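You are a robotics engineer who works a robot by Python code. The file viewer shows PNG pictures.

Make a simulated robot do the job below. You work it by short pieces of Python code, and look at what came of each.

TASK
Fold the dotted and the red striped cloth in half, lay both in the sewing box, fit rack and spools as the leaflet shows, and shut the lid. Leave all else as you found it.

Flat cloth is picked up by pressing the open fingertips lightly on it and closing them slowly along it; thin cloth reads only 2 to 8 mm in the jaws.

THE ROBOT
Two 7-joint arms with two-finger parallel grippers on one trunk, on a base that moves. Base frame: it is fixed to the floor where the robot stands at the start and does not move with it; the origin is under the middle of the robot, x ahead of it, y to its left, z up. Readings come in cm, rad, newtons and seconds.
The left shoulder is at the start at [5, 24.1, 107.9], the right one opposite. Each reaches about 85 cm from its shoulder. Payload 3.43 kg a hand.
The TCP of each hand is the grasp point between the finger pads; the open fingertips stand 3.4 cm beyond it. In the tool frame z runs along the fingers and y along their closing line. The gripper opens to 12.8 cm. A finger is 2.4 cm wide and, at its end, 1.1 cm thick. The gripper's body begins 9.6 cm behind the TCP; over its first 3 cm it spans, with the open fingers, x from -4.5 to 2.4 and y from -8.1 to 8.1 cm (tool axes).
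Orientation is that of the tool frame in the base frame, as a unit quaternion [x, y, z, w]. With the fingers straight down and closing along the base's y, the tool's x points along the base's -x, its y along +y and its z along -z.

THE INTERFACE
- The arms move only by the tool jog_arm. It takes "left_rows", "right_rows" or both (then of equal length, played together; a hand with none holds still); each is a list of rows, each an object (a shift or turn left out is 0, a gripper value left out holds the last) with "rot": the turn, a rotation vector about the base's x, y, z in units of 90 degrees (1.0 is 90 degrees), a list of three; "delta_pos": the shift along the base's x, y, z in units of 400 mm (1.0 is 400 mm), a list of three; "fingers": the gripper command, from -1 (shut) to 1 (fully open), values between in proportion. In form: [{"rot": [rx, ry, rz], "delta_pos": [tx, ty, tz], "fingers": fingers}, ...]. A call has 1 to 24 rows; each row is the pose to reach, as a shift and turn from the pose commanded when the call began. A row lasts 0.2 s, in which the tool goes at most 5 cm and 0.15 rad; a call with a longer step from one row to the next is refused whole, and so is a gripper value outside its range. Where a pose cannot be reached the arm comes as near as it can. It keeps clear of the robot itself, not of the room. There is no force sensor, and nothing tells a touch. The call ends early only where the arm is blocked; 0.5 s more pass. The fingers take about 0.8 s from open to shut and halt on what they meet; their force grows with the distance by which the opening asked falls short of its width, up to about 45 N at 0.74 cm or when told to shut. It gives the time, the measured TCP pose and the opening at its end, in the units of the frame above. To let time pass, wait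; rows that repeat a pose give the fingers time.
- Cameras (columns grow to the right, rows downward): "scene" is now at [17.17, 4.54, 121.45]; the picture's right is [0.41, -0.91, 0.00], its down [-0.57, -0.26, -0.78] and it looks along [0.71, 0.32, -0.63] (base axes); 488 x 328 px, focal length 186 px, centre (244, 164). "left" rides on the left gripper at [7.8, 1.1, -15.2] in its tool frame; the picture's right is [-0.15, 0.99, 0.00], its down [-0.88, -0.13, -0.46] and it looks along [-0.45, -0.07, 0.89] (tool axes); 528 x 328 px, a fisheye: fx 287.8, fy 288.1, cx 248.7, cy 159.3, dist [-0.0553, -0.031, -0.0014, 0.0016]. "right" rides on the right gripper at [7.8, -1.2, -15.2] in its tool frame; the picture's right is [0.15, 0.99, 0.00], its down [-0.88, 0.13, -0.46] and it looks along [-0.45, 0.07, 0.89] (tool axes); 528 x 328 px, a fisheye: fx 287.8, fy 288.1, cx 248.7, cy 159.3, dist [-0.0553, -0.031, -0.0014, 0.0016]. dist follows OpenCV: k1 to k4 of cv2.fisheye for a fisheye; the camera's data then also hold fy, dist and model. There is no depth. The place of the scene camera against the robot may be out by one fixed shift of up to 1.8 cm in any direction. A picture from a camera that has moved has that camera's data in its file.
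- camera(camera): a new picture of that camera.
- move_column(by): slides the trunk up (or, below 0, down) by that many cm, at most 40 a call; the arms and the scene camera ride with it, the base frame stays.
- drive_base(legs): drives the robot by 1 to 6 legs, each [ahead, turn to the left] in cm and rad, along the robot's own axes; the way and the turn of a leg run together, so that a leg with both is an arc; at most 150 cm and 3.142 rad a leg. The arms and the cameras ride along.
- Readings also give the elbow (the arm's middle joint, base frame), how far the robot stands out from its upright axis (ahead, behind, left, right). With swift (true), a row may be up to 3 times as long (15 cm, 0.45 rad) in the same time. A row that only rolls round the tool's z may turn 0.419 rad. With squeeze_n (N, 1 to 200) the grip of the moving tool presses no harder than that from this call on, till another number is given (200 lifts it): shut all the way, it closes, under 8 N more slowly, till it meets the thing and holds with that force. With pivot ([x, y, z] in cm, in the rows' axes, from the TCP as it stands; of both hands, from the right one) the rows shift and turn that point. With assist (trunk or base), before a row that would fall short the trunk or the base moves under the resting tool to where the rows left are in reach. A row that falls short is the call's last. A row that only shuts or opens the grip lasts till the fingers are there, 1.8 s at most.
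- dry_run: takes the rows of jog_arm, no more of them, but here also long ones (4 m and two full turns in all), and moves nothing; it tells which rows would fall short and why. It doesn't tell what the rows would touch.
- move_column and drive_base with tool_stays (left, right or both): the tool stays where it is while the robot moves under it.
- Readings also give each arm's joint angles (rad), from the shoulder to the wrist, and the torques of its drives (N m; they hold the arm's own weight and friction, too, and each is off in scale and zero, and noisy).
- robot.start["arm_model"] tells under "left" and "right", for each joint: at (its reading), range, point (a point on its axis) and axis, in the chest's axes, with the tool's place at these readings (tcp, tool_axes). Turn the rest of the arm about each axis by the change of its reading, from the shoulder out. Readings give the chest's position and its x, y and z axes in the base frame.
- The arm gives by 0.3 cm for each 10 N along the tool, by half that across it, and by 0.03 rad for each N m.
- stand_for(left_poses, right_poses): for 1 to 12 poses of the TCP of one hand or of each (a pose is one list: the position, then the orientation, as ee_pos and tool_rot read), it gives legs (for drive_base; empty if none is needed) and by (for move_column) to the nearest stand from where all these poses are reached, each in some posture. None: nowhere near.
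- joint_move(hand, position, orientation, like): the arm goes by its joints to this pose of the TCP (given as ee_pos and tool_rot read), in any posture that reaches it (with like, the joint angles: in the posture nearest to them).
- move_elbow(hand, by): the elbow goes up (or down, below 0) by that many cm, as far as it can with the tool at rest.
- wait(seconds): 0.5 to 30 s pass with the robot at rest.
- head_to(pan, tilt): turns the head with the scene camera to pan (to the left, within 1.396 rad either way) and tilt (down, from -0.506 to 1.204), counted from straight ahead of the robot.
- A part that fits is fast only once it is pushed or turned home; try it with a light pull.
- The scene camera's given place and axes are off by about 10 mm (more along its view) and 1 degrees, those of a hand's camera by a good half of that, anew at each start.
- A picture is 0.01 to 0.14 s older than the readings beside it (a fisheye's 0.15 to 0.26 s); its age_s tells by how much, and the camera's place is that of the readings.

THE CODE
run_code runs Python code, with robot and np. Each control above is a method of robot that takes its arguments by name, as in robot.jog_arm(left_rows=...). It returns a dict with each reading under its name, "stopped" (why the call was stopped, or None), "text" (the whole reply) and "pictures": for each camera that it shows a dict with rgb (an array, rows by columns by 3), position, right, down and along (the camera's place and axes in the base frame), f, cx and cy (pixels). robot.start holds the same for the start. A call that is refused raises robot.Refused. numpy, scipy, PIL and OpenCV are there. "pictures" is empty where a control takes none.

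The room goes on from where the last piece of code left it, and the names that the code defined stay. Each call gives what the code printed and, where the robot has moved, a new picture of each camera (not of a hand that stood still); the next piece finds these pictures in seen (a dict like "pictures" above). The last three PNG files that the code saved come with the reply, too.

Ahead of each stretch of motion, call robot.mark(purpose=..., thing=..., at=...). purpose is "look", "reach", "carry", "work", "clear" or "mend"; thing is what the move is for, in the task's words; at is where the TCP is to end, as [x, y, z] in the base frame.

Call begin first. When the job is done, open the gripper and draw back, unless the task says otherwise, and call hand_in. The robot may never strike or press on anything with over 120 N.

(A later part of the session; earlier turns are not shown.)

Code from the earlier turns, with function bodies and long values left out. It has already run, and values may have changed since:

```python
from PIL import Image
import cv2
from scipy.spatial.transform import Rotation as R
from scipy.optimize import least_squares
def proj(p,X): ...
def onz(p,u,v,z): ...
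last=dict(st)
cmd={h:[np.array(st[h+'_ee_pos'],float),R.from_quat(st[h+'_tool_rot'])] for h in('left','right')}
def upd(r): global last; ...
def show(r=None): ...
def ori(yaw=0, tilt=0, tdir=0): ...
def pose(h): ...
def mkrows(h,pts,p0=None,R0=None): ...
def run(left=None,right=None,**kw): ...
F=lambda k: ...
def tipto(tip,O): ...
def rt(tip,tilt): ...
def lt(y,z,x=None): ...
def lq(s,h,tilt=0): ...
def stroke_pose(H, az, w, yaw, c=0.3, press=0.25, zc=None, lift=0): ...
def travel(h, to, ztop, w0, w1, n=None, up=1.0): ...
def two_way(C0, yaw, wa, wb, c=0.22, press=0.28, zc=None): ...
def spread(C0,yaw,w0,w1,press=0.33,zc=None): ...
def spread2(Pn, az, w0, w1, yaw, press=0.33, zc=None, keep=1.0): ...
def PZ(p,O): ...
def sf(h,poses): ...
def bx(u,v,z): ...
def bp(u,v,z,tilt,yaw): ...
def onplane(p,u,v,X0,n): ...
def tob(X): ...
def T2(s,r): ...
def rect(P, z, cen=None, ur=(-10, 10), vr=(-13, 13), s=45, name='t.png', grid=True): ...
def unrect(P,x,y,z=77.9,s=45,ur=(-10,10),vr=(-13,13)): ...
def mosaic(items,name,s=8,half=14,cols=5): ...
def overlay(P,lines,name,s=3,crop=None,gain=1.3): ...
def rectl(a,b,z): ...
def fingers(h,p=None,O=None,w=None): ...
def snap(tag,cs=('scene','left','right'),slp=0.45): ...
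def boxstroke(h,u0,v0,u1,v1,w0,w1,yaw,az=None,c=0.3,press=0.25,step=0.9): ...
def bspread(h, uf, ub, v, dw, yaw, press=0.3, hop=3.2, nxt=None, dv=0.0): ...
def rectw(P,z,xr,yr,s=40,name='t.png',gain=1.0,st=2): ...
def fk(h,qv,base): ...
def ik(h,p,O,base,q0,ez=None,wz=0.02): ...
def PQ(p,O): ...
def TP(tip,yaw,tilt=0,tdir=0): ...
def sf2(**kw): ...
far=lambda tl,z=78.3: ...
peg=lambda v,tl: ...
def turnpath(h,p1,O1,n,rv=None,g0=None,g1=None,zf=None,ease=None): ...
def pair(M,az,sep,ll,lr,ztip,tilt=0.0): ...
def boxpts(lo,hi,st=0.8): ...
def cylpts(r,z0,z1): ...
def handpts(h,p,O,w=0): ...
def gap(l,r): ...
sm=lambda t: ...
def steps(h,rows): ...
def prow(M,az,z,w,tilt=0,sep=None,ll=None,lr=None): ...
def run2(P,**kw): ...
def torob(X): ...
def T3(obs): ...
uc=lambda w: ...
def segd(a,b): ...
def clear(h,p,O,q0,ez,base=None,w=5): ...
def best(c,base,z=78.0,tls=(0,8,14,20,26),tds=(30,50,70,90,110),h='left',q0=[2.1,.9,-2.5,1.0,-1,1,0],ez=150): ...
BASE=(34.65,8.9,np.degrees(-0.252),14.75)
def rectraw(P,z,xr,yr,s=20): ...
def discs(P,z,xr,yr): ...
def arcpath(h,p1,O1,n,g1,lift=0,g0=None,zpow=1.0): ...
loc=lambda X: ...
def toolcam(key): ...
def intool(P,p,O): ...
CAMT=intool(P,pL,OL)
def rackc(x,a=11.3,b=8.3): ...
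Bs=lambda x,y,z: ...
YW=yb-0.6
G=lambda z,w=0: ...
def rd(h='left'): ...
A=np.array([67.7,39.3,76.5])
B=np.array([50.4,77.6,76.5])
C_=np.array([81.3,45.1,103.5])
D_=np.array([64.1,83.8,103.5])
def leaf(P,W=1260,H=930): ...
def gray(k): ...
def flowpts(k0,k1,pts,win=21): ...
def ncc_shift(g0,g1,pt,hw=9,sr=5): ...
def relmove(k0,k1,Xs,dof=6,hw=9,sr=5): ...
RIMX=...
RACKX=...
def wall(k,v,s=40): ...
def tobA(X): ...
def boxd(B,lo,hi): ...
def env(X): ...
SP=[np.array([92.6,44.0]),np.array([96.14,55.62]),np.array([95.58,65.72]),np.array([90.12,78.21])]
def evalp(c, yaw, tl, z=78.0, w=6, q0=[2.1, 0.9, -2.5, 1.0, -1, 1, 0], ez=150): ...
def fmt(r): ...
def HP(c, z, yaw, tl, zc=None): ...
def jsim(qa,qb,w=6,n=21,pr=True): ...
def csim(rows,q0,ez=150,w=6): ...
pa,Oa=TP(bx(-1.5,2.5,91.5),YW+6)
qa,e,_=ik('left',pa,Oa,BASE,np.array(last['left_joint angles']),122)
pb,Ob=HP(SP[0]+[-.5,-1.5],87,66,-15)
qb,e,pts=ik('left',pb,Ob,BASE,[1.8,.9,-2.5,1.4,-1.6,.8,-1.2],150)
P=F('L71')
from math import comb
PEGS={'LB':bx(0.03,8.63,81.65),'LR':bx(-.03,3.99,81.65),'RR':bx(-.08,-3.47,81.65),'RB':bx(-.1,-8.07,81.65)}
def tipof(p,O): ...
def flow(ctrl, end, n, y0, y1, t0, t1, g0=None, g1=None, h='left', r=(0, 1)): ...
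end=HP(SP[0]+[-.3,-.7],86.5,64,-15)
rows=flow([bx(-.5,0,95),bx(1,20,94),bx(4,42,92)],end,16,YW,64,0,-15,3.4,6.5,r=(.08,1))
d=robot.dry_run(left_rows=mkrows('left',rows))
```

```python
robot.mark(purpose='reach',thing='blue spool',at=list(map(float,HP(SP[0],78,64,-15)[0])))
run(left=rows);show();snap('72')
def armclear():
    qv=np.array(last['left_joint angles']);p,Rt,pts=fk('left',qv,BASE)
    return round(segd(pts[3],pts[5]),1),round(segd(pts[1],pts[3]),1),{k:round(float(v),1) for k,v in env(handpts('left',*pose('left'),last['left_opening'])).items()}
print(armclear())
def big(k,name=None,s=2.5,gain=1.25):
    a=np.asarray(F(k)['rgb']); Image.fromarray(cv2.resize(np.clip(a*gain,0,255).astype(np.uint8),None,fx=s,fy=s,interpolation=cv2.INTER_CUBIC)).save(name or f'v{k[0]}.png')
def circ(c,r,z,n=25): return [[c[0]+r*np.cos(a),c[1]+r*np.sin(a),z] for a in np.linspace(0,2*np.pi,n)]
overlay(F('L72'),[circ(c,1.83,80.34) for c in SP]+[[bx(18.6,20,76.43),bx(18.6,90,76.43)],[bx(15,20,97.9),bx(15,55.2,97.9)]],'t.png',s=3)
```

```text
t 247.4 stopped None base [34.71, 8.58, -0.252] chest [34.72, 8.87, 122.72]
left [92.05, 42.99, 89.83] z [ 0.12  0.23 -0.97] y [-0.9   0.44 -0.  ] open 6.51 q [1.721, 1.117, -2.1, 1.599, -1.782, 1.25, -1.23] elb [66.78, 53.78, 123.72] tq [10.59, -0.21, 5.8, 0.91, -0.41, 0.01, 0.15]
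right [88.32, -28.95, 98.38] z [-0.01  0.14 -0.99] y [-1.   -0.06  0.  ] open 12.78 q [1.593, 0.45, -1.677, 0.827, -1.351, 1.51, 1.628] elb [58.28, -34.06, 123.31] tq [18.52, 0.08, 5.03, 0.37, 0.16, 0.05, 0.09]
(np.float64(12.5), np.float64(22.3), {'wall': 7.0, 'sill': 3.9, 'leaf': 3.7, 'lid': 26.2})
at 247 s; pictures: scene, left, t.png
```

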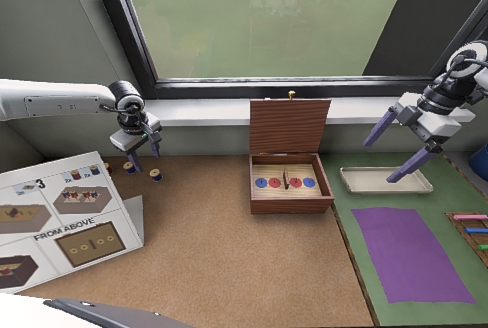

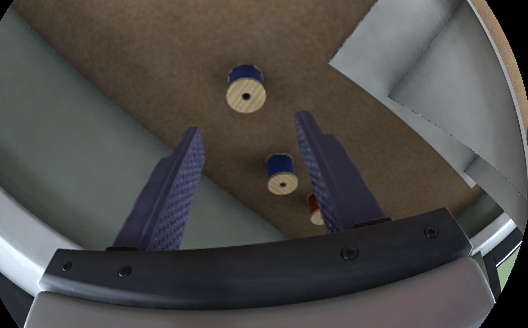

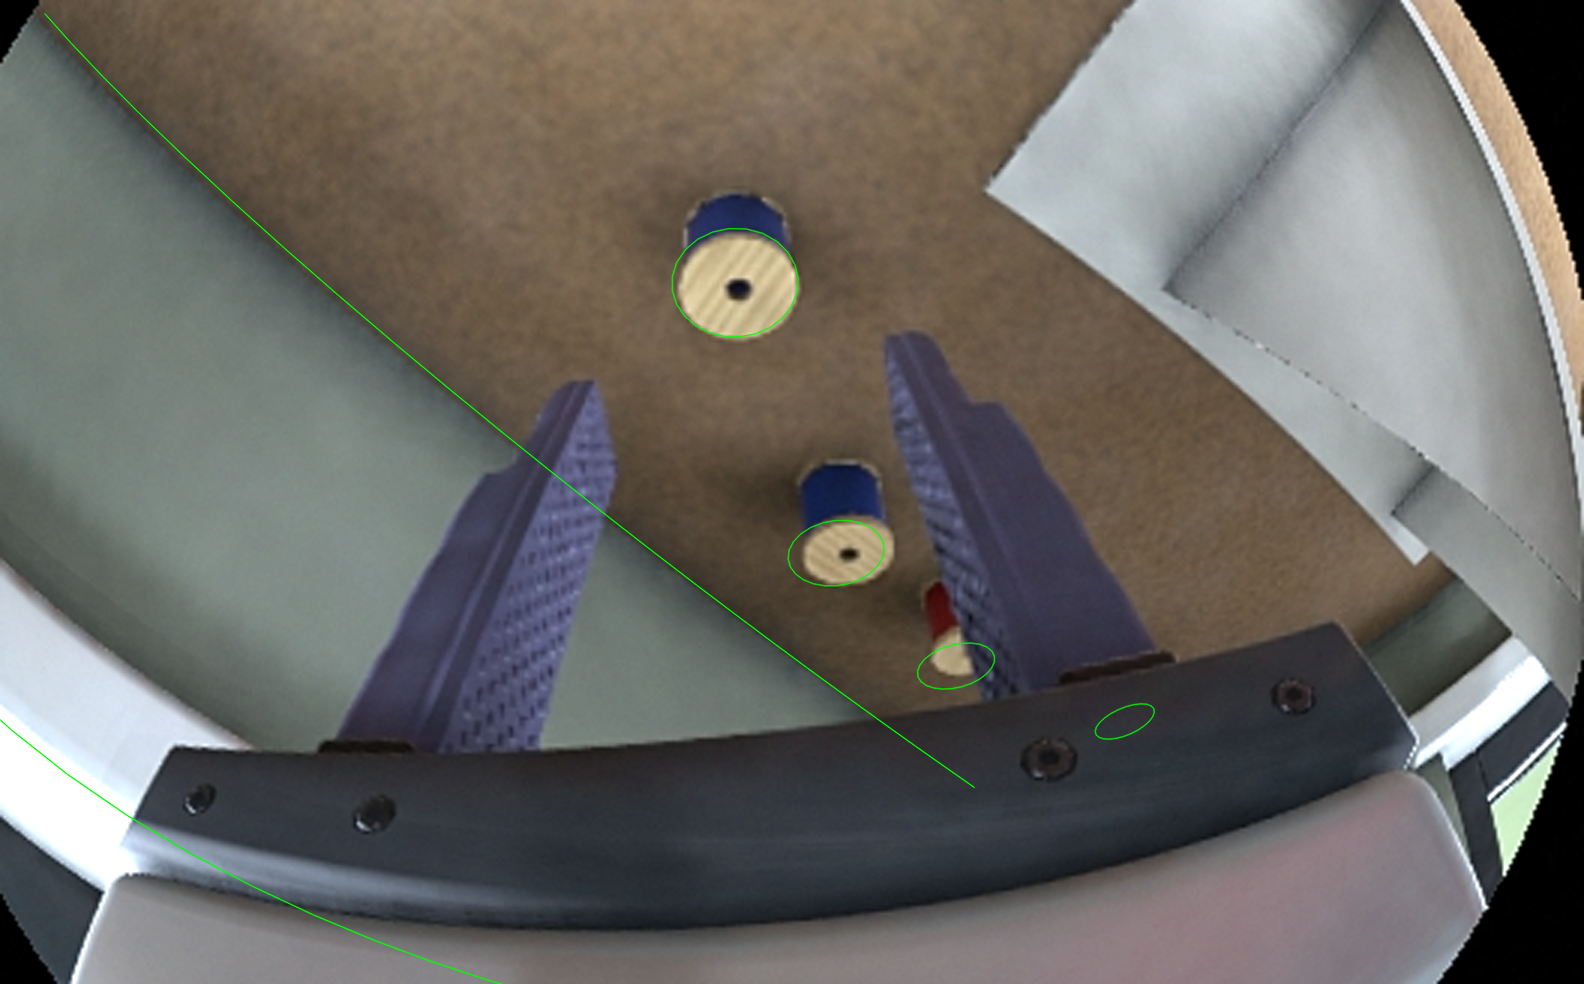

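```python
def topfit(k,guess,z,rad=1.76,name=None):
    # edge of the pale top face, sampled along rays in the plane z
    P=F(k);im=np.asarray(P['rgb']).astype(np.float32);g=im[...,0]*.6+im[...,1]*.4
    c=np.array(guess[:2],float)
    for it in range(3):
        A=np.arange(0,2*np.pi,np.pi/36);rr=np.arange(rad-.55,rad+.55,.02)
        X=np.stack([c[0]+np.outer(np.cos(A),rr),c[1]+np.outer(np.sin(A),rr),np.full((len(A),len(rr)),z)],-1)
        m=proj(P,X.reshape(-1,3)).reshape(len(A),len(rr),2).astype(np.float32)
        v=cv2.remap(g,m[...,0],m[...,1],cv2.INTER_CUBIC);d=-np.gradient(cv2.GaussianBlur(v,(0,0),1.5),axis=1)
        j=d.argmax(1);E=X[np.arange(len(A)),j,:2];wt=d.max(1);ok=wt>.5*np.median(wt)
        s=least_squares(lambda x:np.linalg.norm(E[ok]-x[:2],axis=1)-x[2],[*c,rad],loss='cauchy',f_scale=.04);c=s.x[:2]
    return np.round(s.x,2),round(float(np.median(abs(s.fun))),3)
P=F('L72')
for z in (80.0,80.34,80.6):
    print(z,np.round(onz(P,739/3-.33,289/3-.33,z),2),topfit('L72',onz(P,246,96,z),z),np.round(onz(P,849/3-.33,554/3-.33,z),2),topfit('L72',onz(P,282.7,184.3,z),z))
c0=topfit('L72',SP[0],80.34)[0];c1=topfit('L72',onz(P,282.7,184.3,80.34),80.34)[0]
overlay(P,[circ(c,c[2],z) for c in(c0,c1) for z in(80.34,76.43)],'t.png',s=8,crop=(200,50,340,235))
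qn=np.array(last['left_joint angles'])
for ez in (114,117,120,150):
    qv,e,pts=ik('left',*HP(c0,78,64,-15),BASE,qn,ez);print(ez,np.round(qv,2),np.round(pts[3],1),round(segd(pts[3],pts[5]),1))
```

```text
80.0 [92.7  44.38 80.  ] (array([92.72, 44.35,  1.76]), 0.015) [95.9  56.28 80.  ] (array([95.89, 56.27,  1.76]), 0.014)
80.34 [92.6  44.22 80.34] (array([92.61, 44.18,  1.73]), 0.02) [95.74 55.94 80.34] (array([95.74, 55.93,  1.73]), 0.019)
80.6 [92.52 44.09 80.6 ] (array([92.53, 44.06,  1.71]), 0.019) [95.63 55.67 80.6 ] (array([95.62, 55.66,  1.71]), 0.017)
114 [ 1.01  1.09 -1.37  1.45 -2.06  1.3  -1.32] [ 65.6  53.2 114. ] 4.5
117 [ 1.26  1.09 -1.72  1.45 -1.95  1.2  -1.27] [ 66.9  52.9 117. ] 5.4
120 [ 1.49  1.05 -2.06  1.45 -1.83  1.08 -1.22] [ 68.3  52.  120. ] 6.5
150 [ 1.78  0.9  -2.57  1.45 -1.6   0.85 -1.18] [ 70.8  48.9 124.9] 8.1
at 247 s; pictures: t.png
```

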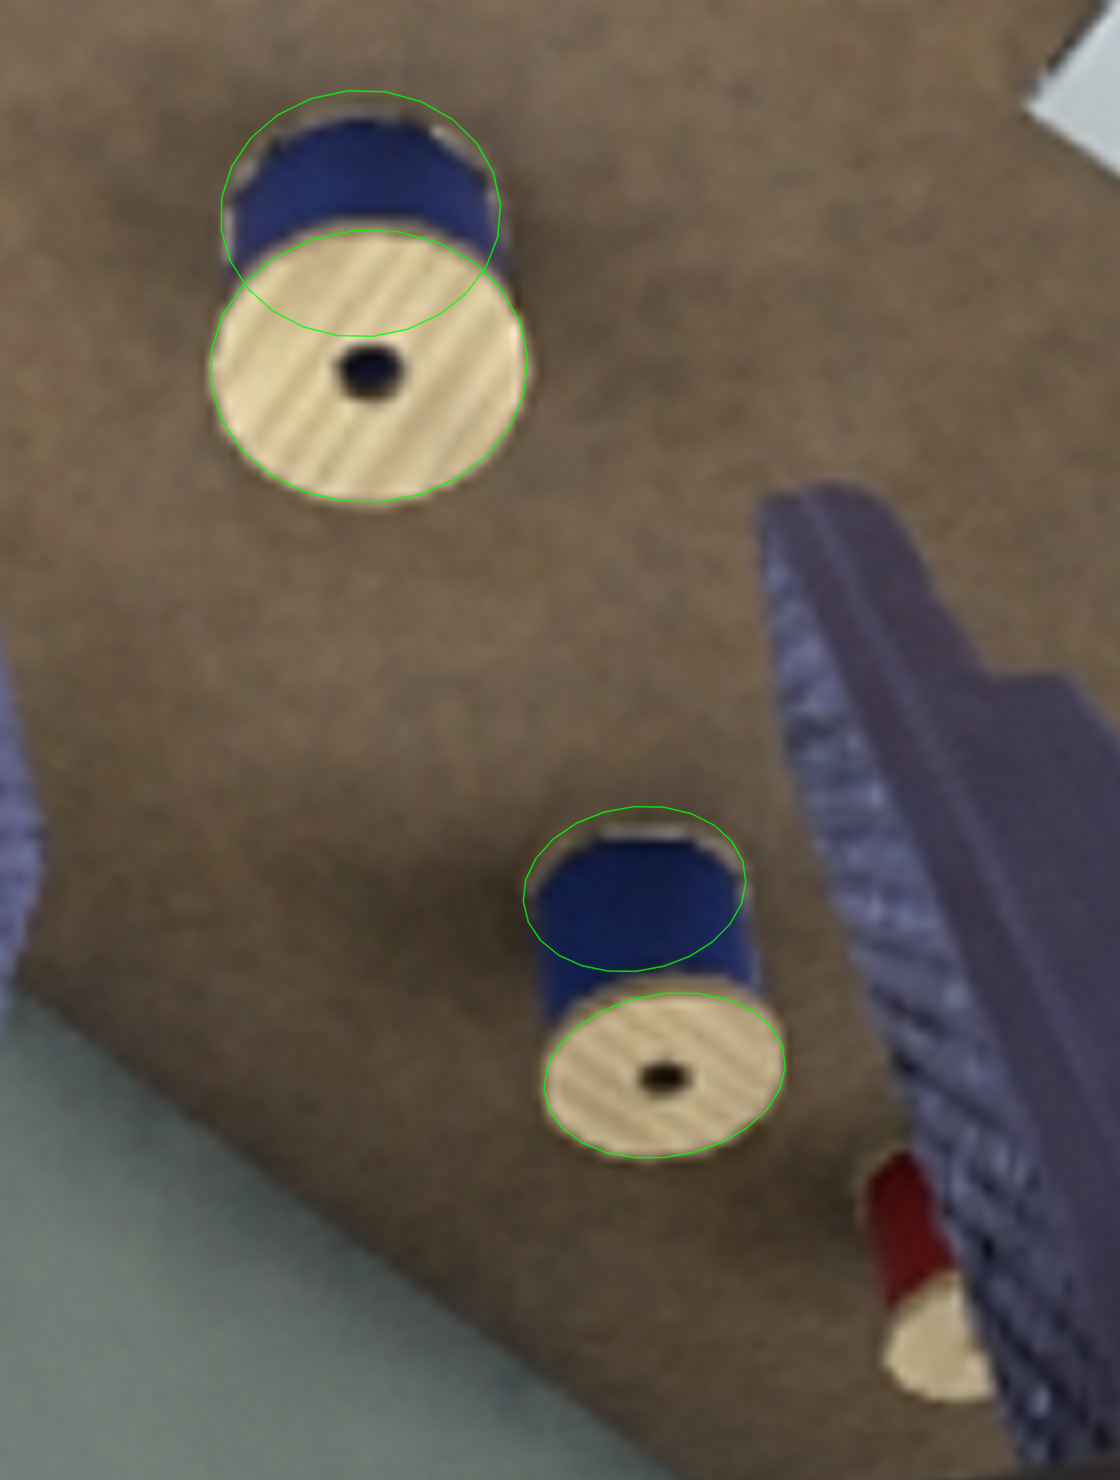

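```python
SP[0]=np.array([92.73,44.37]);SP[1]=np.array([95.9,56.3])
robot.mark(purpose='reach',thing='blue spool',at=list(map(float,HP(SP[0],77.8,64,-15)[0])))
r=upd(robot.move_elbow(hand='left',by=6));show();print(armclear())
```

```text
t 248.5 stopped None base [34.71, 8.58, -0.252] chest [34.8, 8.91, 122.56]
left [92.08, 42.84, 89.9] z [ 0.12  0.23 -0.97] y [-0.9   0.44 -0.  ] open 6.51 q [2.019, 0.979, -2.557, 1.6, -1.597, 1.049, -1.203] elb [68.26, 51.23, 129.08] tq [10.19, -3.06, 5.15, -1.09, -0.2, 0.09, 0.1]
right [88.34, -28.95, 98.36] z [-0.01  0.14 -0.99] y [-1.   -0.06  0.  ] open 12.78 q [1.597, 0.45, -1.677, 0.829, -1.349, 1.513, 1.628] elb [58.42, -34.0, 123.12] tq [18.6, 0.37, 4.94, 0.28, 0.18, 0.04, 0.11]
(np.float64(13.7), np.float64(26.9), {'wall': 7.0, 'sill': 3.9, 'leaf': 3.7, 'lid': 26.0})
at 249 s; pictures: scene
```

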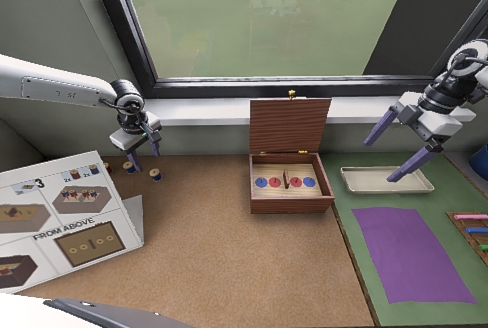

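```python
end=HP(SP[0],77.8,64,-15)
rows=flow([tipof(*HP(SP[0],83,64,-15))],end,5,64,64,-15,-15,6.5,6.0)
print(steps('left',rows))
run(left=rows);show();print(armclear());snap('73',('left','scene'))
P=F('L73');print(topfit('L73',SP[0],79.95))
overlay(P,[circ(SP[0],1.77,z) for z in(79.95,76.43)]+fingers('left'),'t.png',s=5,crop=(120,30,380,250))
```

```text
(np.float64(2.142622383865197), 0.0)
t 250.0 stopped None base [34.71, 8.58, -0.252] chest [34.53, 8.92, 122.43]
left [92.5, 43.91, 81.17] z [ 0.11  0.23 -0.97] y [-0.9   0.44  0.  ] open 6.01 q [1.585, 1.007, -2.218, 1.435, -1.768, 1.016, -1.213] elb [69.14, 51.26, 121.43] tq [11.02, 1.3, 4.64, 0.18, -0.38, -0.1, 0.19]
right [88.34, -28.93, 98.38] z [-0.01  0.14 -0.99] y [-1.   -0.06  0.  ] open 12.78 q [1.599, 0.45, -1.672, 0.829, -1.353, 1.517, 1.63] elb [58.93, -34.17, 122.84] tq [18.24, 0.98, 4.97, 0.29, 0.21, -0.01, 0.11]
(np.float64(7.0), np.float64(19.8), {'wall': 6.4, 'sill': 3.3, 'leaf': 4.9, 'lid': 25.5})
(array([92.89, 44.46,  1.77]), 0.01)
at 250 s; pictures: scene, left, t.png
```

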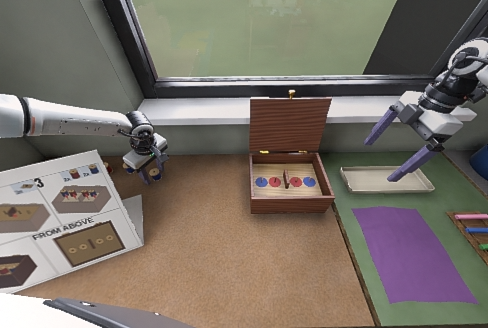

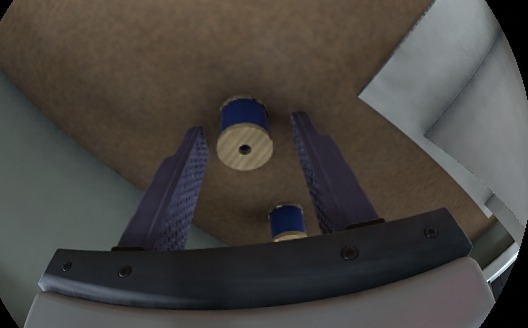

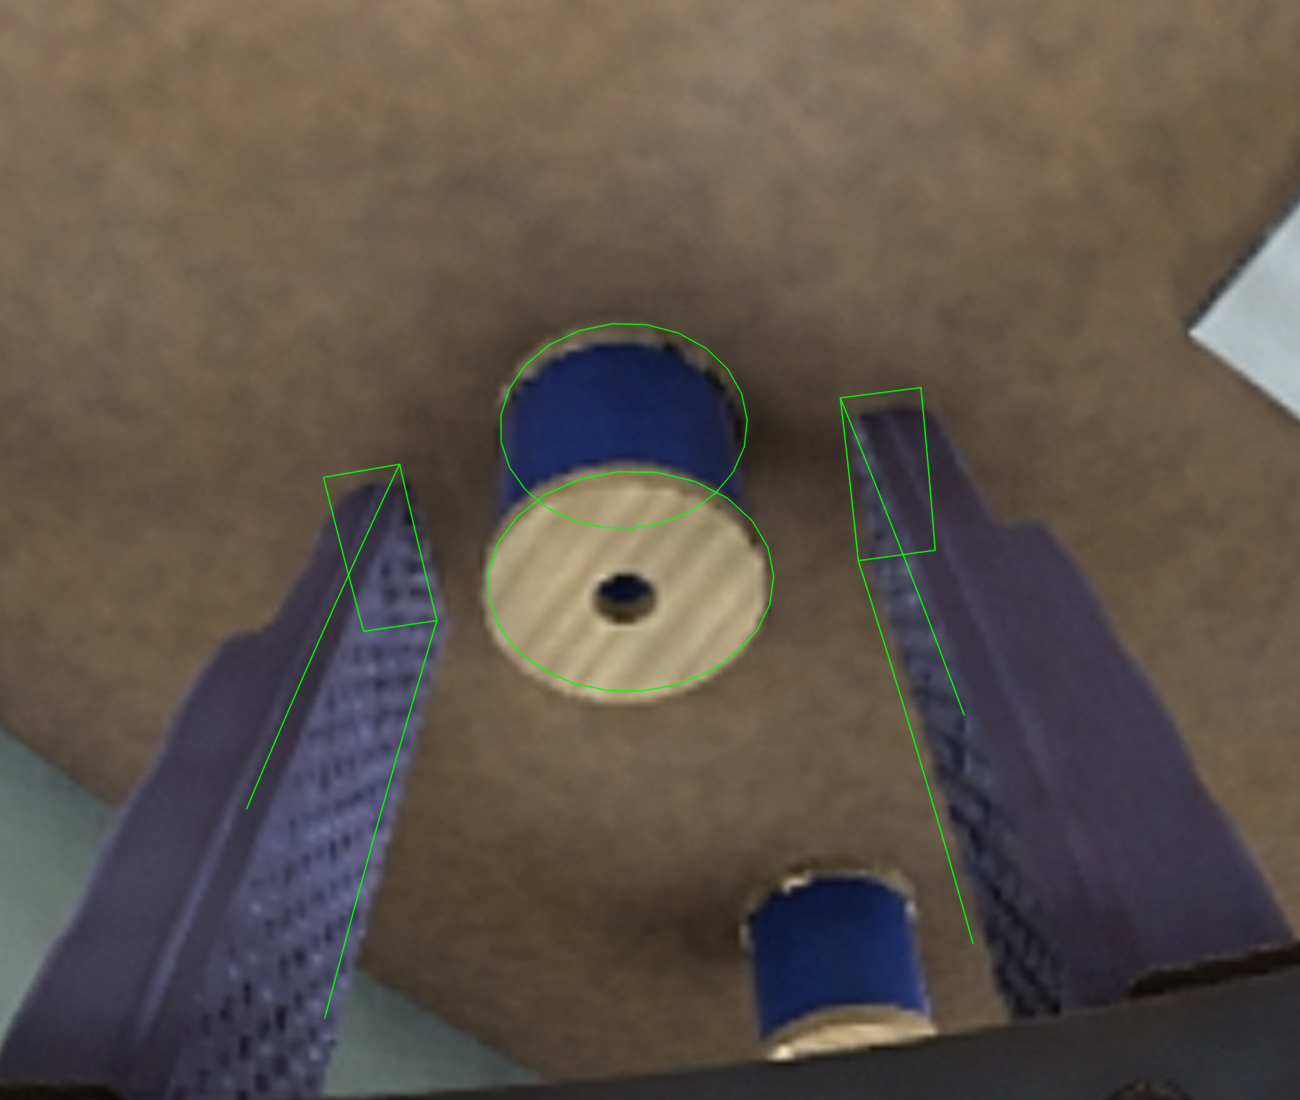

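```python
c=SP[0]+np.array([.9,-.44])*.22
e=HP(c,77.8,64,-15)
robot.mark(purpose='reach',thing='blue spool',at=list(map(float,e[0])))
run(left=[(*e,4.5),(*e,0),(*e,0),(*e,0)]);rd();snap('74',('left','scene'))
P=F('L74');print(topfit('L74',c,79.95),c)
overlay(P,[circ(c,1.77,z) for z in(79.95,76.43)]+fingers('left'),'t.png',s=5,crop=(120,30,380,250))
qv=np.array(last['left_joint angles']);p,Rt,pts=fk('left',qv,BASE)
overlay(F('S74'),[[pts[3],pts[5]],[pts[3]-[0,0,4],pts[5]-[0,0,4]],[pts[3]+[0,0,4],pts[5]+[0,0,4]],[A,C_,D_,B]],'t2.png',s=6,crop=(0,80,200,260),gain=1.1)
```

```text
t 251.2 dz [ 0.06 -0.04  0.22] tipz cmd 77.8 tq [11.05, 0.58, 4.69, -0.28, -0.31, -0.05, 0.12] open 3.23 None
(array([93.03, 44.22,  1.89]), 0.033) [92.93 44.27]
at 251 s; pictures: scene, left, t.png, t2.png
```

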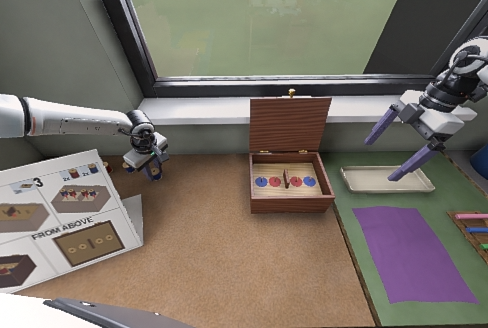

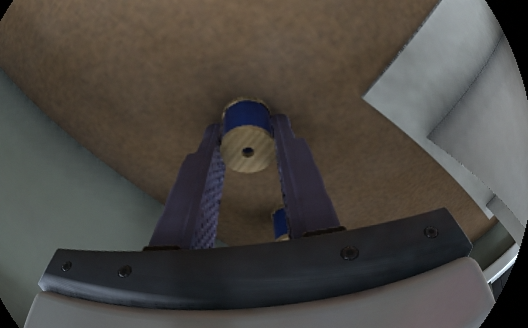

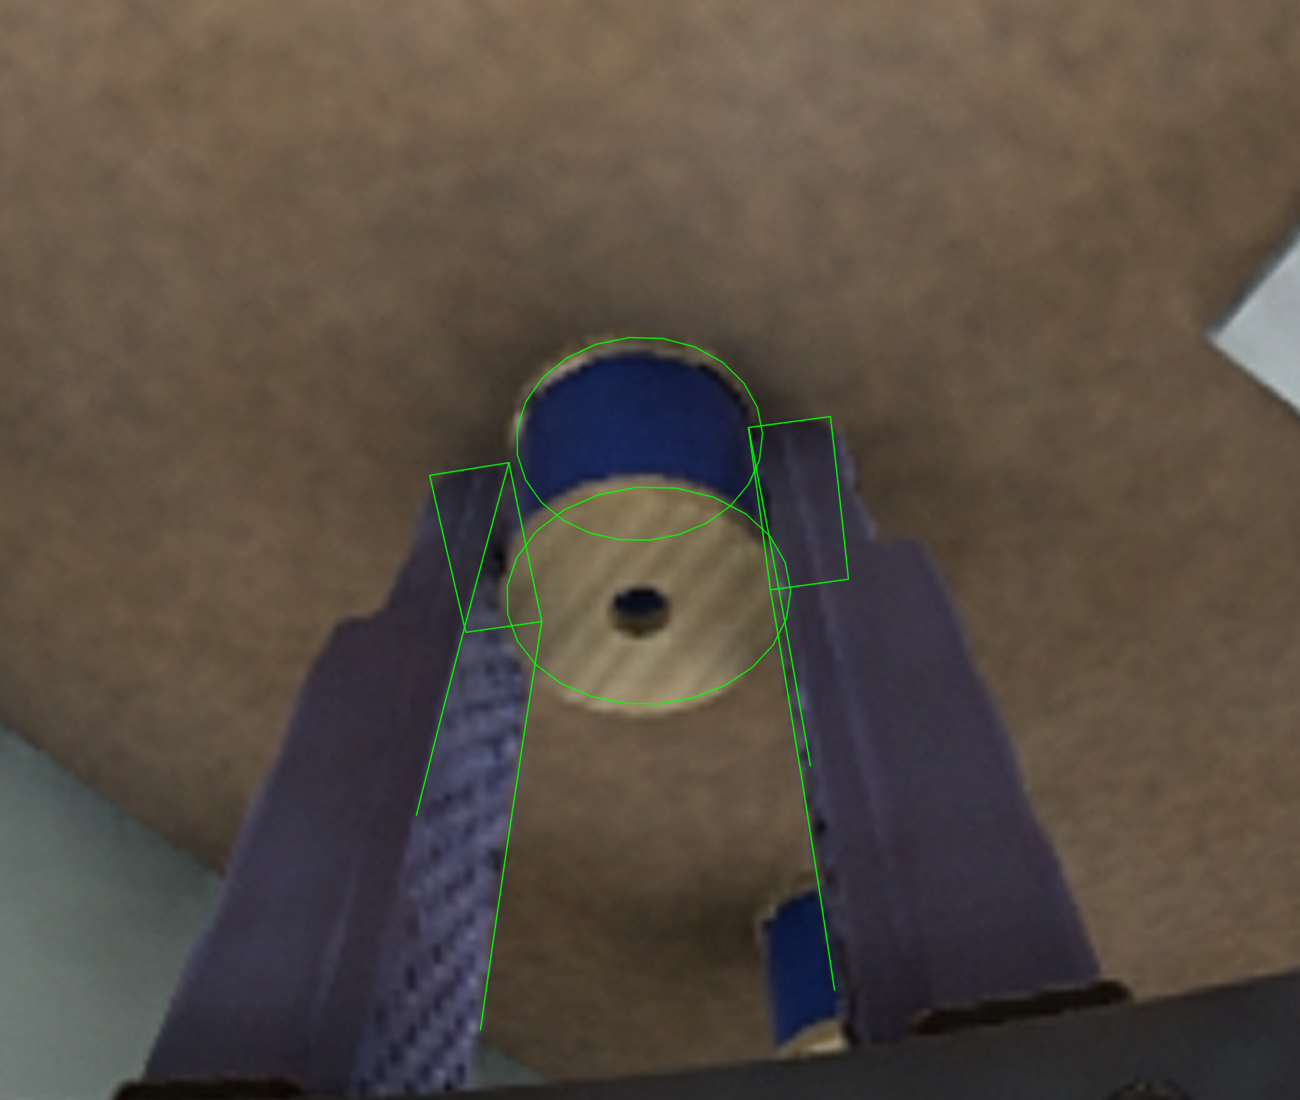

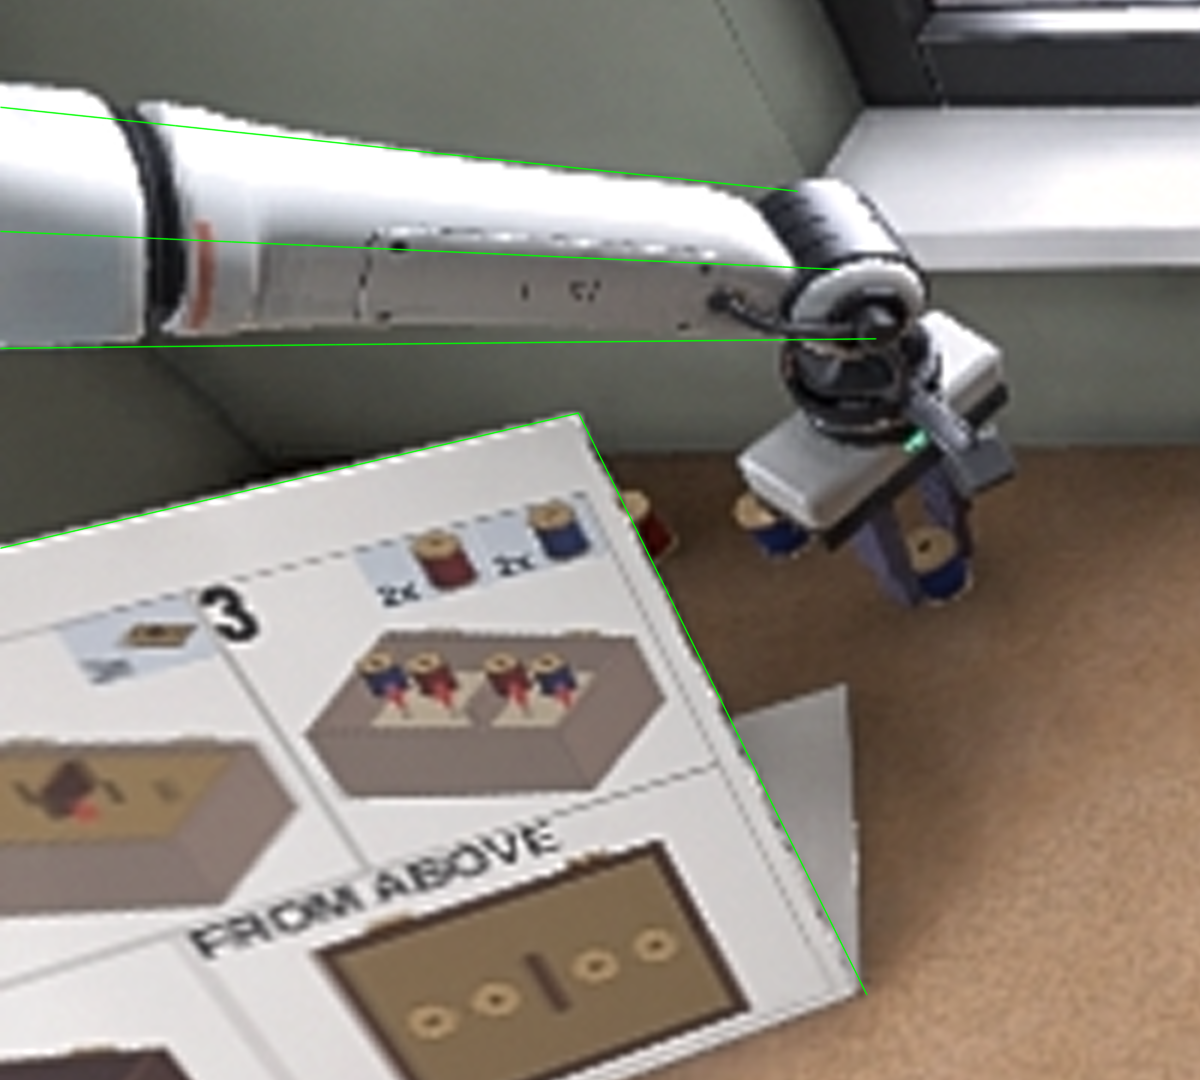

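```python
def camcmd(k,pO):
    # picture with the camera placed by the commanded pose
    P=dict(F(k));p,O=pO
    P['position']=p+O.apply(CAMT['position'])
    for a in('right','down','along'): P[a]=O.apply(CAMT[a])
    return P
def holefit(P,guess,hw=7):
    im=np.asarray(P['rgb']).astype(float);g=im[...,0]
    u,v=proj(P,guess) if len(guess)==3 else guess
    for it in range(3):
        x,y=int(round(u)),int(round(v));a=g[y-hw:y+hw+1,x-hw:x+hw+1]
        bg=np.median(np.r_[a[0],a[-1],a[:,0],a[:,-1]]);w=np.clip((bg*.88-a)/(bg*.15),0,1)
        Y,X=np.mgrid[y-hw:y+hw+1,x-hw:x+hw+1];u,v=(w*X).sum()/w.sum(),(w*Y).sum()/w.sum()
    return np.array([u,v])
pk=(cmd['left'][0].copy(),cmd['left'][1])
P=camcmd('L74',pk);huv=holefit(P,(247.6,152));top=onz(P,*huv,79.95);print(huv,top,c)
HT=pk[1].inv().apply(top-pk[0]);HA=pk[1].inv().apply([0,0,1.]);print(HT,HA)
def SPose(xy,zb,yaw,tl):
    O=ori(yaw,tl,yaw+180);b=HT-3.5*HA
    return np.array([xy[0],xy[1],zb])-O.apply(b),O
end=SPose(PEGS['LB'],86.8,78,-15)
t0=tipof(*cmd['left'])
rows=flow([t0+[-.3,-.5,14],bx(3,34,93),bx(0,14,93)],end,17,64,78,-15,-15,r=(.3,1))
print(steps('left',rows),csim(rows,last['left_joint angles'],ez=122,w=3.3))
print([tob(tipof(r[0],r[1])).round(1).tolist() for r in rows])
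robot.mark(purpose='carry',thing='blue spool',at=list(map(float,SPose(PEGS['LB'],81.65,78,-15)[0])))
run(left=rows);show();snap('75')
P=camcmd('L75',cmd['left']);pg=PEGS['LB'];sb=cmd['left'][0]+cmd['left'][1].apply(HT)
overlay(P,[circ(sb,1.77,sb[2]),circ(sb,1.77,sb[2]-3.5),circ(pg,2.16,81.65),[pg,pg+[0,0,2.45]],circ(PEGS['LR'],2.16,81.65)],'t.png',s=7,crop=(170,10,340,190))
```

```text
[247.56 151.73] [93.09 44.43 79.95] [92.93 44.27]
[-0.48 -0.07  1.3 ] [-0.26 -0.   -0.97]
(np.float64(3.479813508816201), 0.02303777773088363) ({'wall': 6.4, 'sill': 2.9, 'leaf': 4.4, 'lid': 6.8, 'fore': 8.0, '-e': -0.0, '-reach': -54.2}, array([ 1.58,  0.09, -1.89,  1.1 , -1.55,  1.52, -0.53]))
[[6.7, 48.4, 79.6], [6.5, 48.0, 81.7], [6.3, 47.0, 84.0], [5.9, 45.3, 86.2], [5.3, 42.9, 88.1], [4.7, 40.1, 89.5], [4.1, 37.0, 90.5], [3.5, 33.6, 91.2], [2.8, 30.2, 91.6], [2.3, 26.8, 91.8], [1.7, 23.5, 91.8], [1.2, 20.3, 91.6], [0.8, 17.3, 91.2], [0.5, 14.6, 90.7], [0.2, 12.2, 90.0], [0.0, 10.2, 89.2], [-0.0, 8.7, 88.2]]
t 255.1 stopped None base [34.71, 8.58, -0.252] chest [34.64, 8.95, 122.51]
left [88.44, 3.54, 91.47] z [ 0.06  0.26 -0.96] y [-0.98  0.21 -0.01] open 3.23 q [1.597, 0.075, -1.923, 1.094, -1.52, 1.501, -0.52] elb [75.71, 24.15, 122.77] tq [14.91, 1.34, 4.73, 0.03, -0.32, 0.11, 0.15]
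right [88.34, -28.94, 98.39] z [-0.01  0.14 -0.99] y [-1.   -0.06  0.  ] open 12.78 q [1.597, 0.45, -1.674, 0.829, -1.353, 1.515, 1.63] elb [58.63, -33.94, 123.21] tq [17.76, 0.61, 5.22, 0.27, 0.23, -0.05, 0.07]
at 255 s; pictures: scene, left, t.png
```

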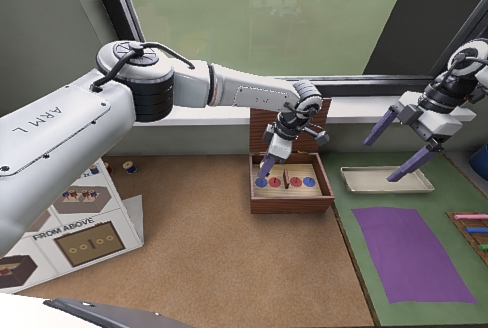

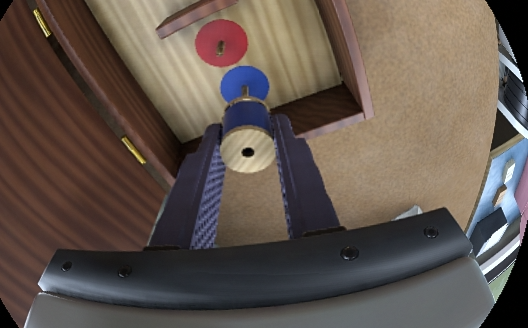

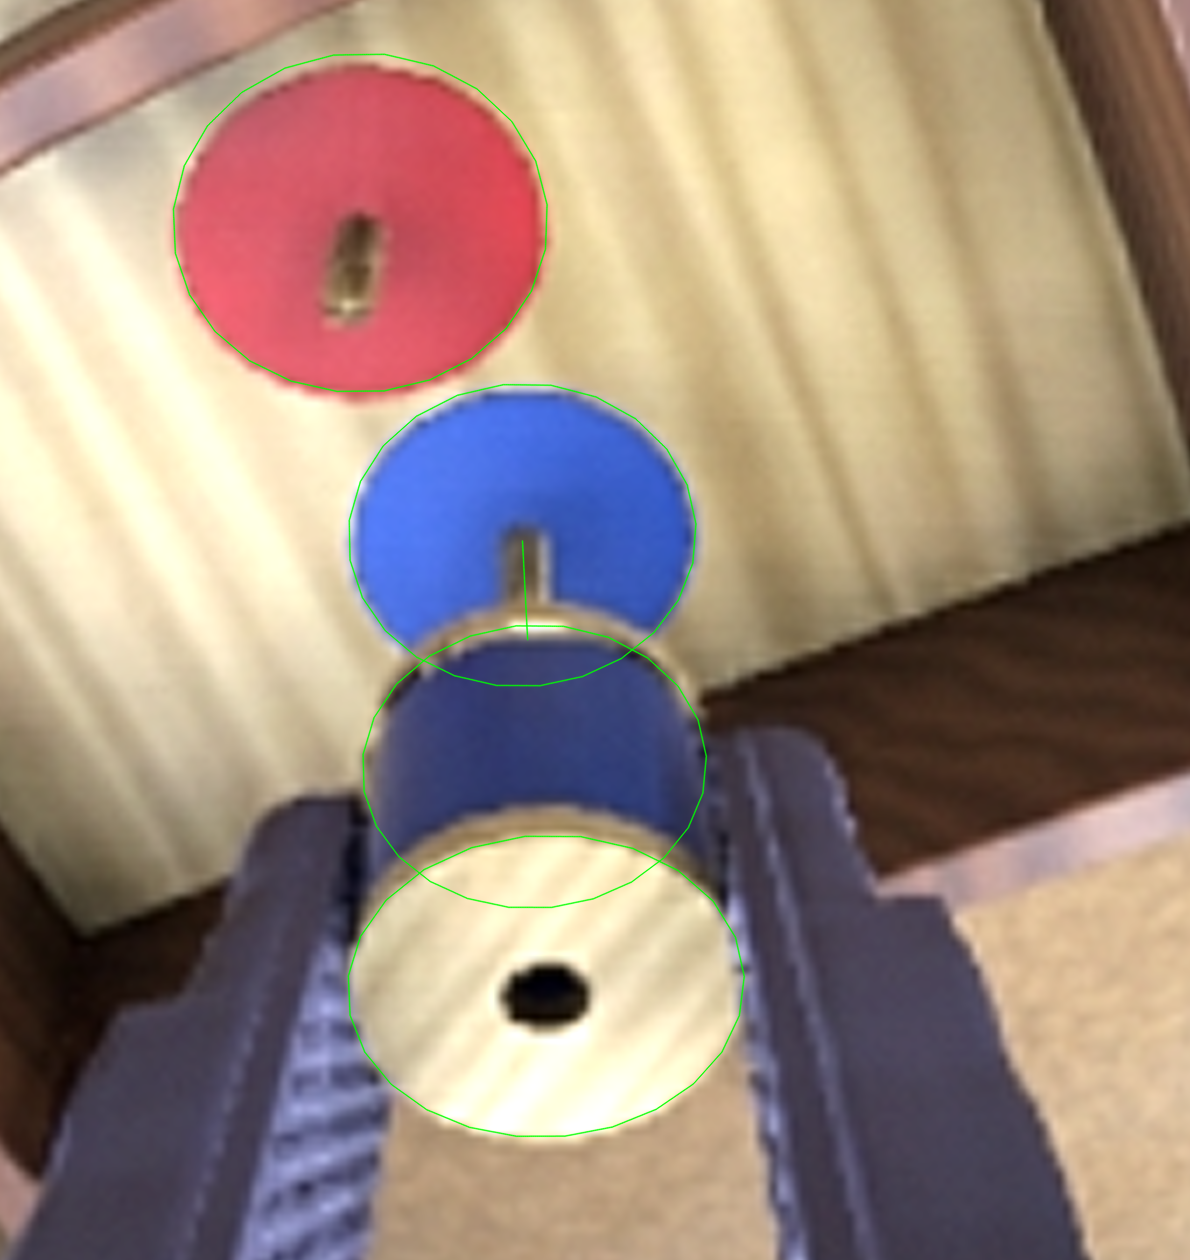

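```python
def edgepts(P,c,r,z,A,chan,sign,dr=.45):
    im=np.asarray(P['rgb']).astype(np.float32);g=chan(im)
    rr=np.arange(r-dr,r+dr,.015)
    X=np.stack([c[0]+np.outer(np.cos(A),rr),c[1]+np.outer(np.sin(A),rr),np.full((len(A),len(rr)),z)],-1)
    m=proj(P,X.reshape(-1,3)).reshape(len(A),len(rr),2).astype(np.float32)
    v=cv2.remap(g,m[...,0],m[...,1],cv2.INTER_CUBIC);d=sign*np.gradient(cv2.GaussianBlur(v,(9,1),2),axis=1)
    j=d.argmax(1);return m[np.arange(len(A)),j]
def discfit(P,c,z,col,A=np.arange(0,2*np.pi,np.pi/30),r=2.13):
    ch=(lambda im:im[...,2]-im[...,0]) if col=='b' else (lambda im:im[...,0]-im[...,1])
    c=np.array(c[:2],float)
    for it in range(2):
        E=np.array([onz(P,*e,z)[:2] for e in edgepts(P,c,r,z,A,ch,-1,.4)])
        s=least_squares(lambda x:np.linalg.norm(E-x[:2],axis=1)-x[2],[*c,r],loss='cauchy',f_scale=.03);c=s.x[:2]
    return np.round(s.x,3),round(float(np.median(abs(s.fun))),3)
P=camcmd('L75',cmd['left'])
az=np.radians(78+180)
for z in(81.5,81.65,81.8):
    a=discfit(P,PEGS['LB'],z,'b',az+np.radians(np.arange(-120,121,5)));b=discfit(P,PEGS['LR'],z,'r')
    print(z,tob([*a[0][:2],z]),a[0][2],a[1],tob([*b[0][:2],z]),b[0][2],b[1],np.linalg.norm(a[0][:2]-b[0][:2]))
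for k in('L71','L63'):
    Q=F(k);a=discfit(Q,PEGS['LB'],81.65,'b');b=discfit(Q,PEGS['RB'],81.65,'b');c_=discfit(Q,PEGS['LR'],81.65,'r');print(k,tob([*a[0][:2],0]),a[0][2],tob([*b[0][:2],0]),b[0][2],tob([*c_[0][:2],0]),c_[0][2])
# spool: top circle and near arc of the bottom edge
sb=cmd['left'][0]+cmd['left'][1].apply(HT)
Et=edgepts(P,sb,1.77,sb[2],az+np.radians(np.r_[-50:51:5,140:221:5]),lambda im:im[...,1],-1,.3)
Eb=edgepts(P,sb,2.05,86.8,az+np.radians(np.arange(-35,36,3.5)),lambda im:im[...,2]-im[...,0],1,.25)
def fitsp(Et,Eb,P,zb,x0):
    def f(x):
        a=np.array([onz(P,*e,zb+x[3])[:2] for e in Et]);b=np.array([onz(P,*e,zb)[:2] for e in Eb])
        return np.r_[np.linalg.norm(a-x[:2],axis=1)-x[2],np.linalg.norm(b-x[:2],axis=1)-x[2]]
    s=least_squares(f,x0,loss='cauchy',f_scale=.03);return s.x,np.median(abs(s.fun))
for zb in(86.7,86.8,86.9):
    x,e=fitsp(Et,Eb,P,zb,[*sb[:2],1.75,3.7]);print(zb,tob([*x[:2],zb]),x[2:],e)
x,e=fitsp(Et,Eb,P,86.8,[*sb[:2],1.75,3.7])
overlay(P,[circ(x,x[2],86.8+x[3]),circ(x,x[2],86.8)],'t.png',s=10,crop=(200,60,300,185))
S=F('S75');overlay(S,[circ(x,x[2],86.8+x[3]),circ(x,x[2],86.8)]+[circ(p_,2.13,81.65) for p_ in PEGS.values()],'t2.png',s=12,crop=(240,140,330,205))
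```

```text
81.5 [ 0.08  8.77 81.5 ] 2.144 0.014 [ 0.06  4.14 81.5 ] 2.136 0.013 4.622094871375966
81.65 [ 0.05  8.69 81.65] 2.127 0.021 [ 0.03  4.1  81.65] 2.122 0.015 4.586094852922256
81.8 [ 0.02  8.63 81.8 ] 2.116 0.015 [-0.01  4.06 81.8 ] 2.106 0.012 4.567791807865153
L71 [0.01 8.64 0.  ] 2.152 [-0.13 -8.06  0.  ] 2.139 [-0.02  3.99  0.  ] 2.149
L63 [-0.05  8.59  0.  ] 2.141 [-0.12 -8.04  0.  ] 2.128 [-0.07  3.98  0.  ] 2.132
86.7 [-0.06  8.43 86.7 ] [1.75 3.87] 0.014803775915901651
86.8 [-0.08  8.37 86.8 ] [1.74 3.85] 0.01472092151944926
86.9 [-0.11  8.31 86.9 ] [1.73 3.83] 0.0146383823029399
at 255 s; pictures: t.png, t2.png
```

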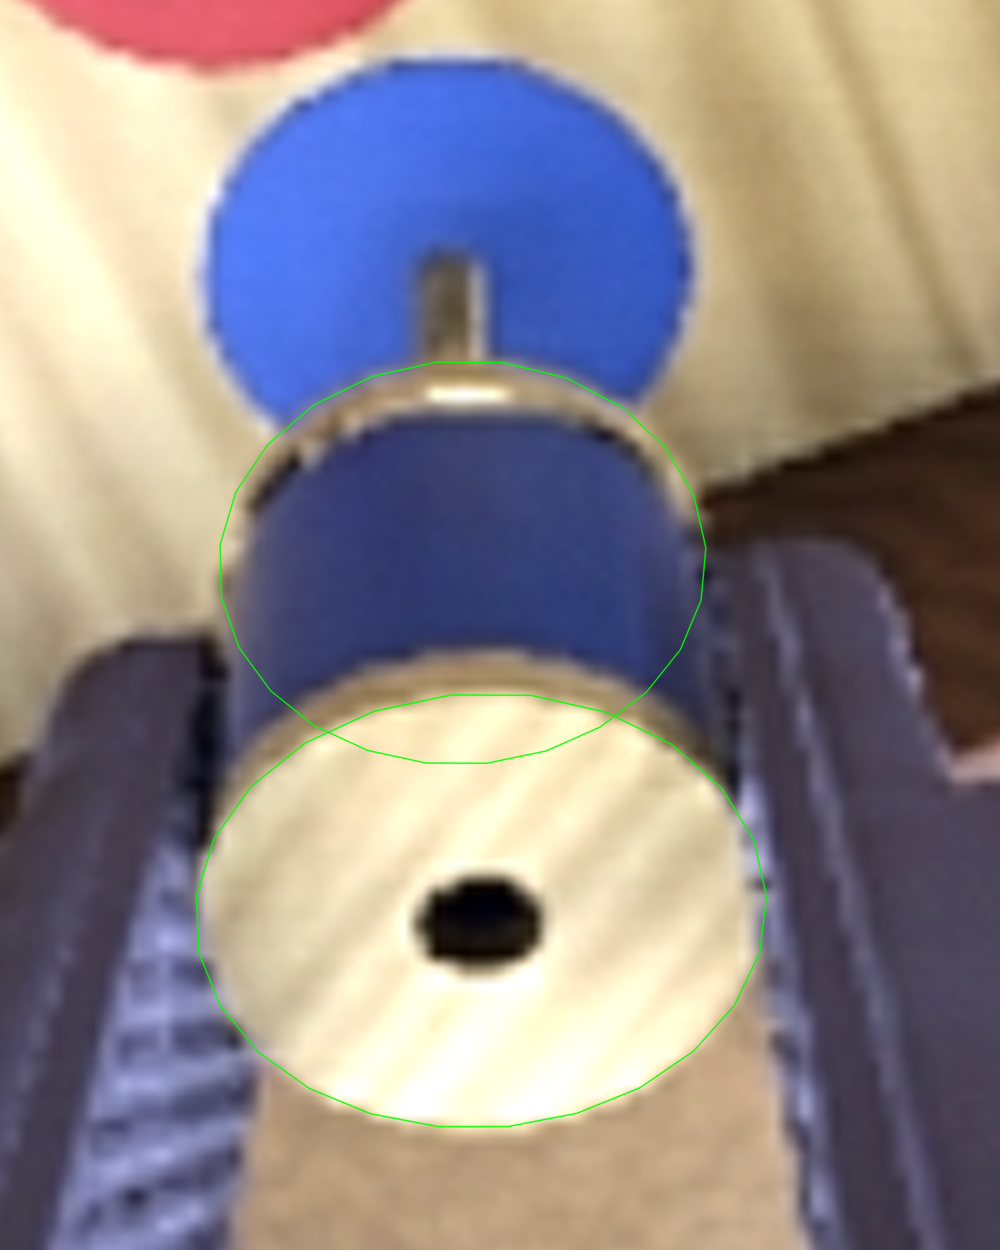

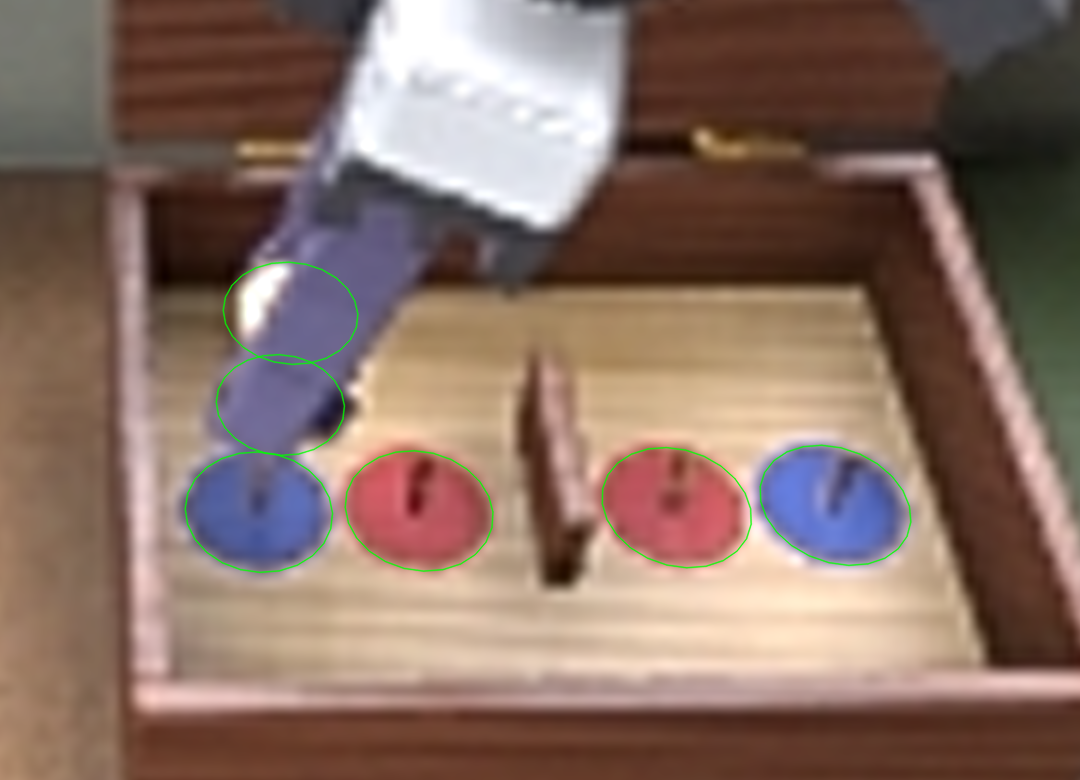

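```python
def setheld(x,zb,h=3.85):
    global HB,HA
    HB=cmd['left'][1].inv().apply(np.array([x[0],x[1],zb])-cmd['left'][0])
def SPose(xy,zb,yaw,tl):
    O=ori(yaw,tl,yaw+180)
    return np.array([xy[0],xy[1],zb])-O.apply(HB),O
setheld(x,86.8);print(HB)
tg=bx(0.06,8.76,0)
Z=lambda zb,w=0:(*SPose(tg,zb,78,-15),w)
robot.mark(purpose='carry',thing='blue spool',at=list(map(float,Z(81.65)[0])))
run(left=[Z(85.6),Z(84.6),Z(84.0),Z(83.4)]);rd();snap('76',('left',))
def look(k,name='t.png',crop=(190,40,310,190),s=8):
    P=camcmd(k,cmd['left']);b=cmd['left'][0]+cmd['left'][1].apply(HB)
    overlay(P,[circ(b,1.74,b[2]),circ(b,1.74,b[2]+3.85)]+[circ(p_,2.14,81.6) for p_ in PEGS.values()],name,s=s,crop=crop,gain=1.1)
    print('hole px',holefit(P,b+[0,0,3.85]).round(2))
look('L76')
```

```text
[ 0.7  -0.03  4.61]
t 256.2 dz [-0.04  0.02 -0.02] tipz cmd 84.75 tq [14.94, 0.27, 4.47, -0.4, -0.26, 0.1, 0.1] open 3.23 None
hole px [247.49 151.85]
at 256 s; pictures: scene, left, t.png
```

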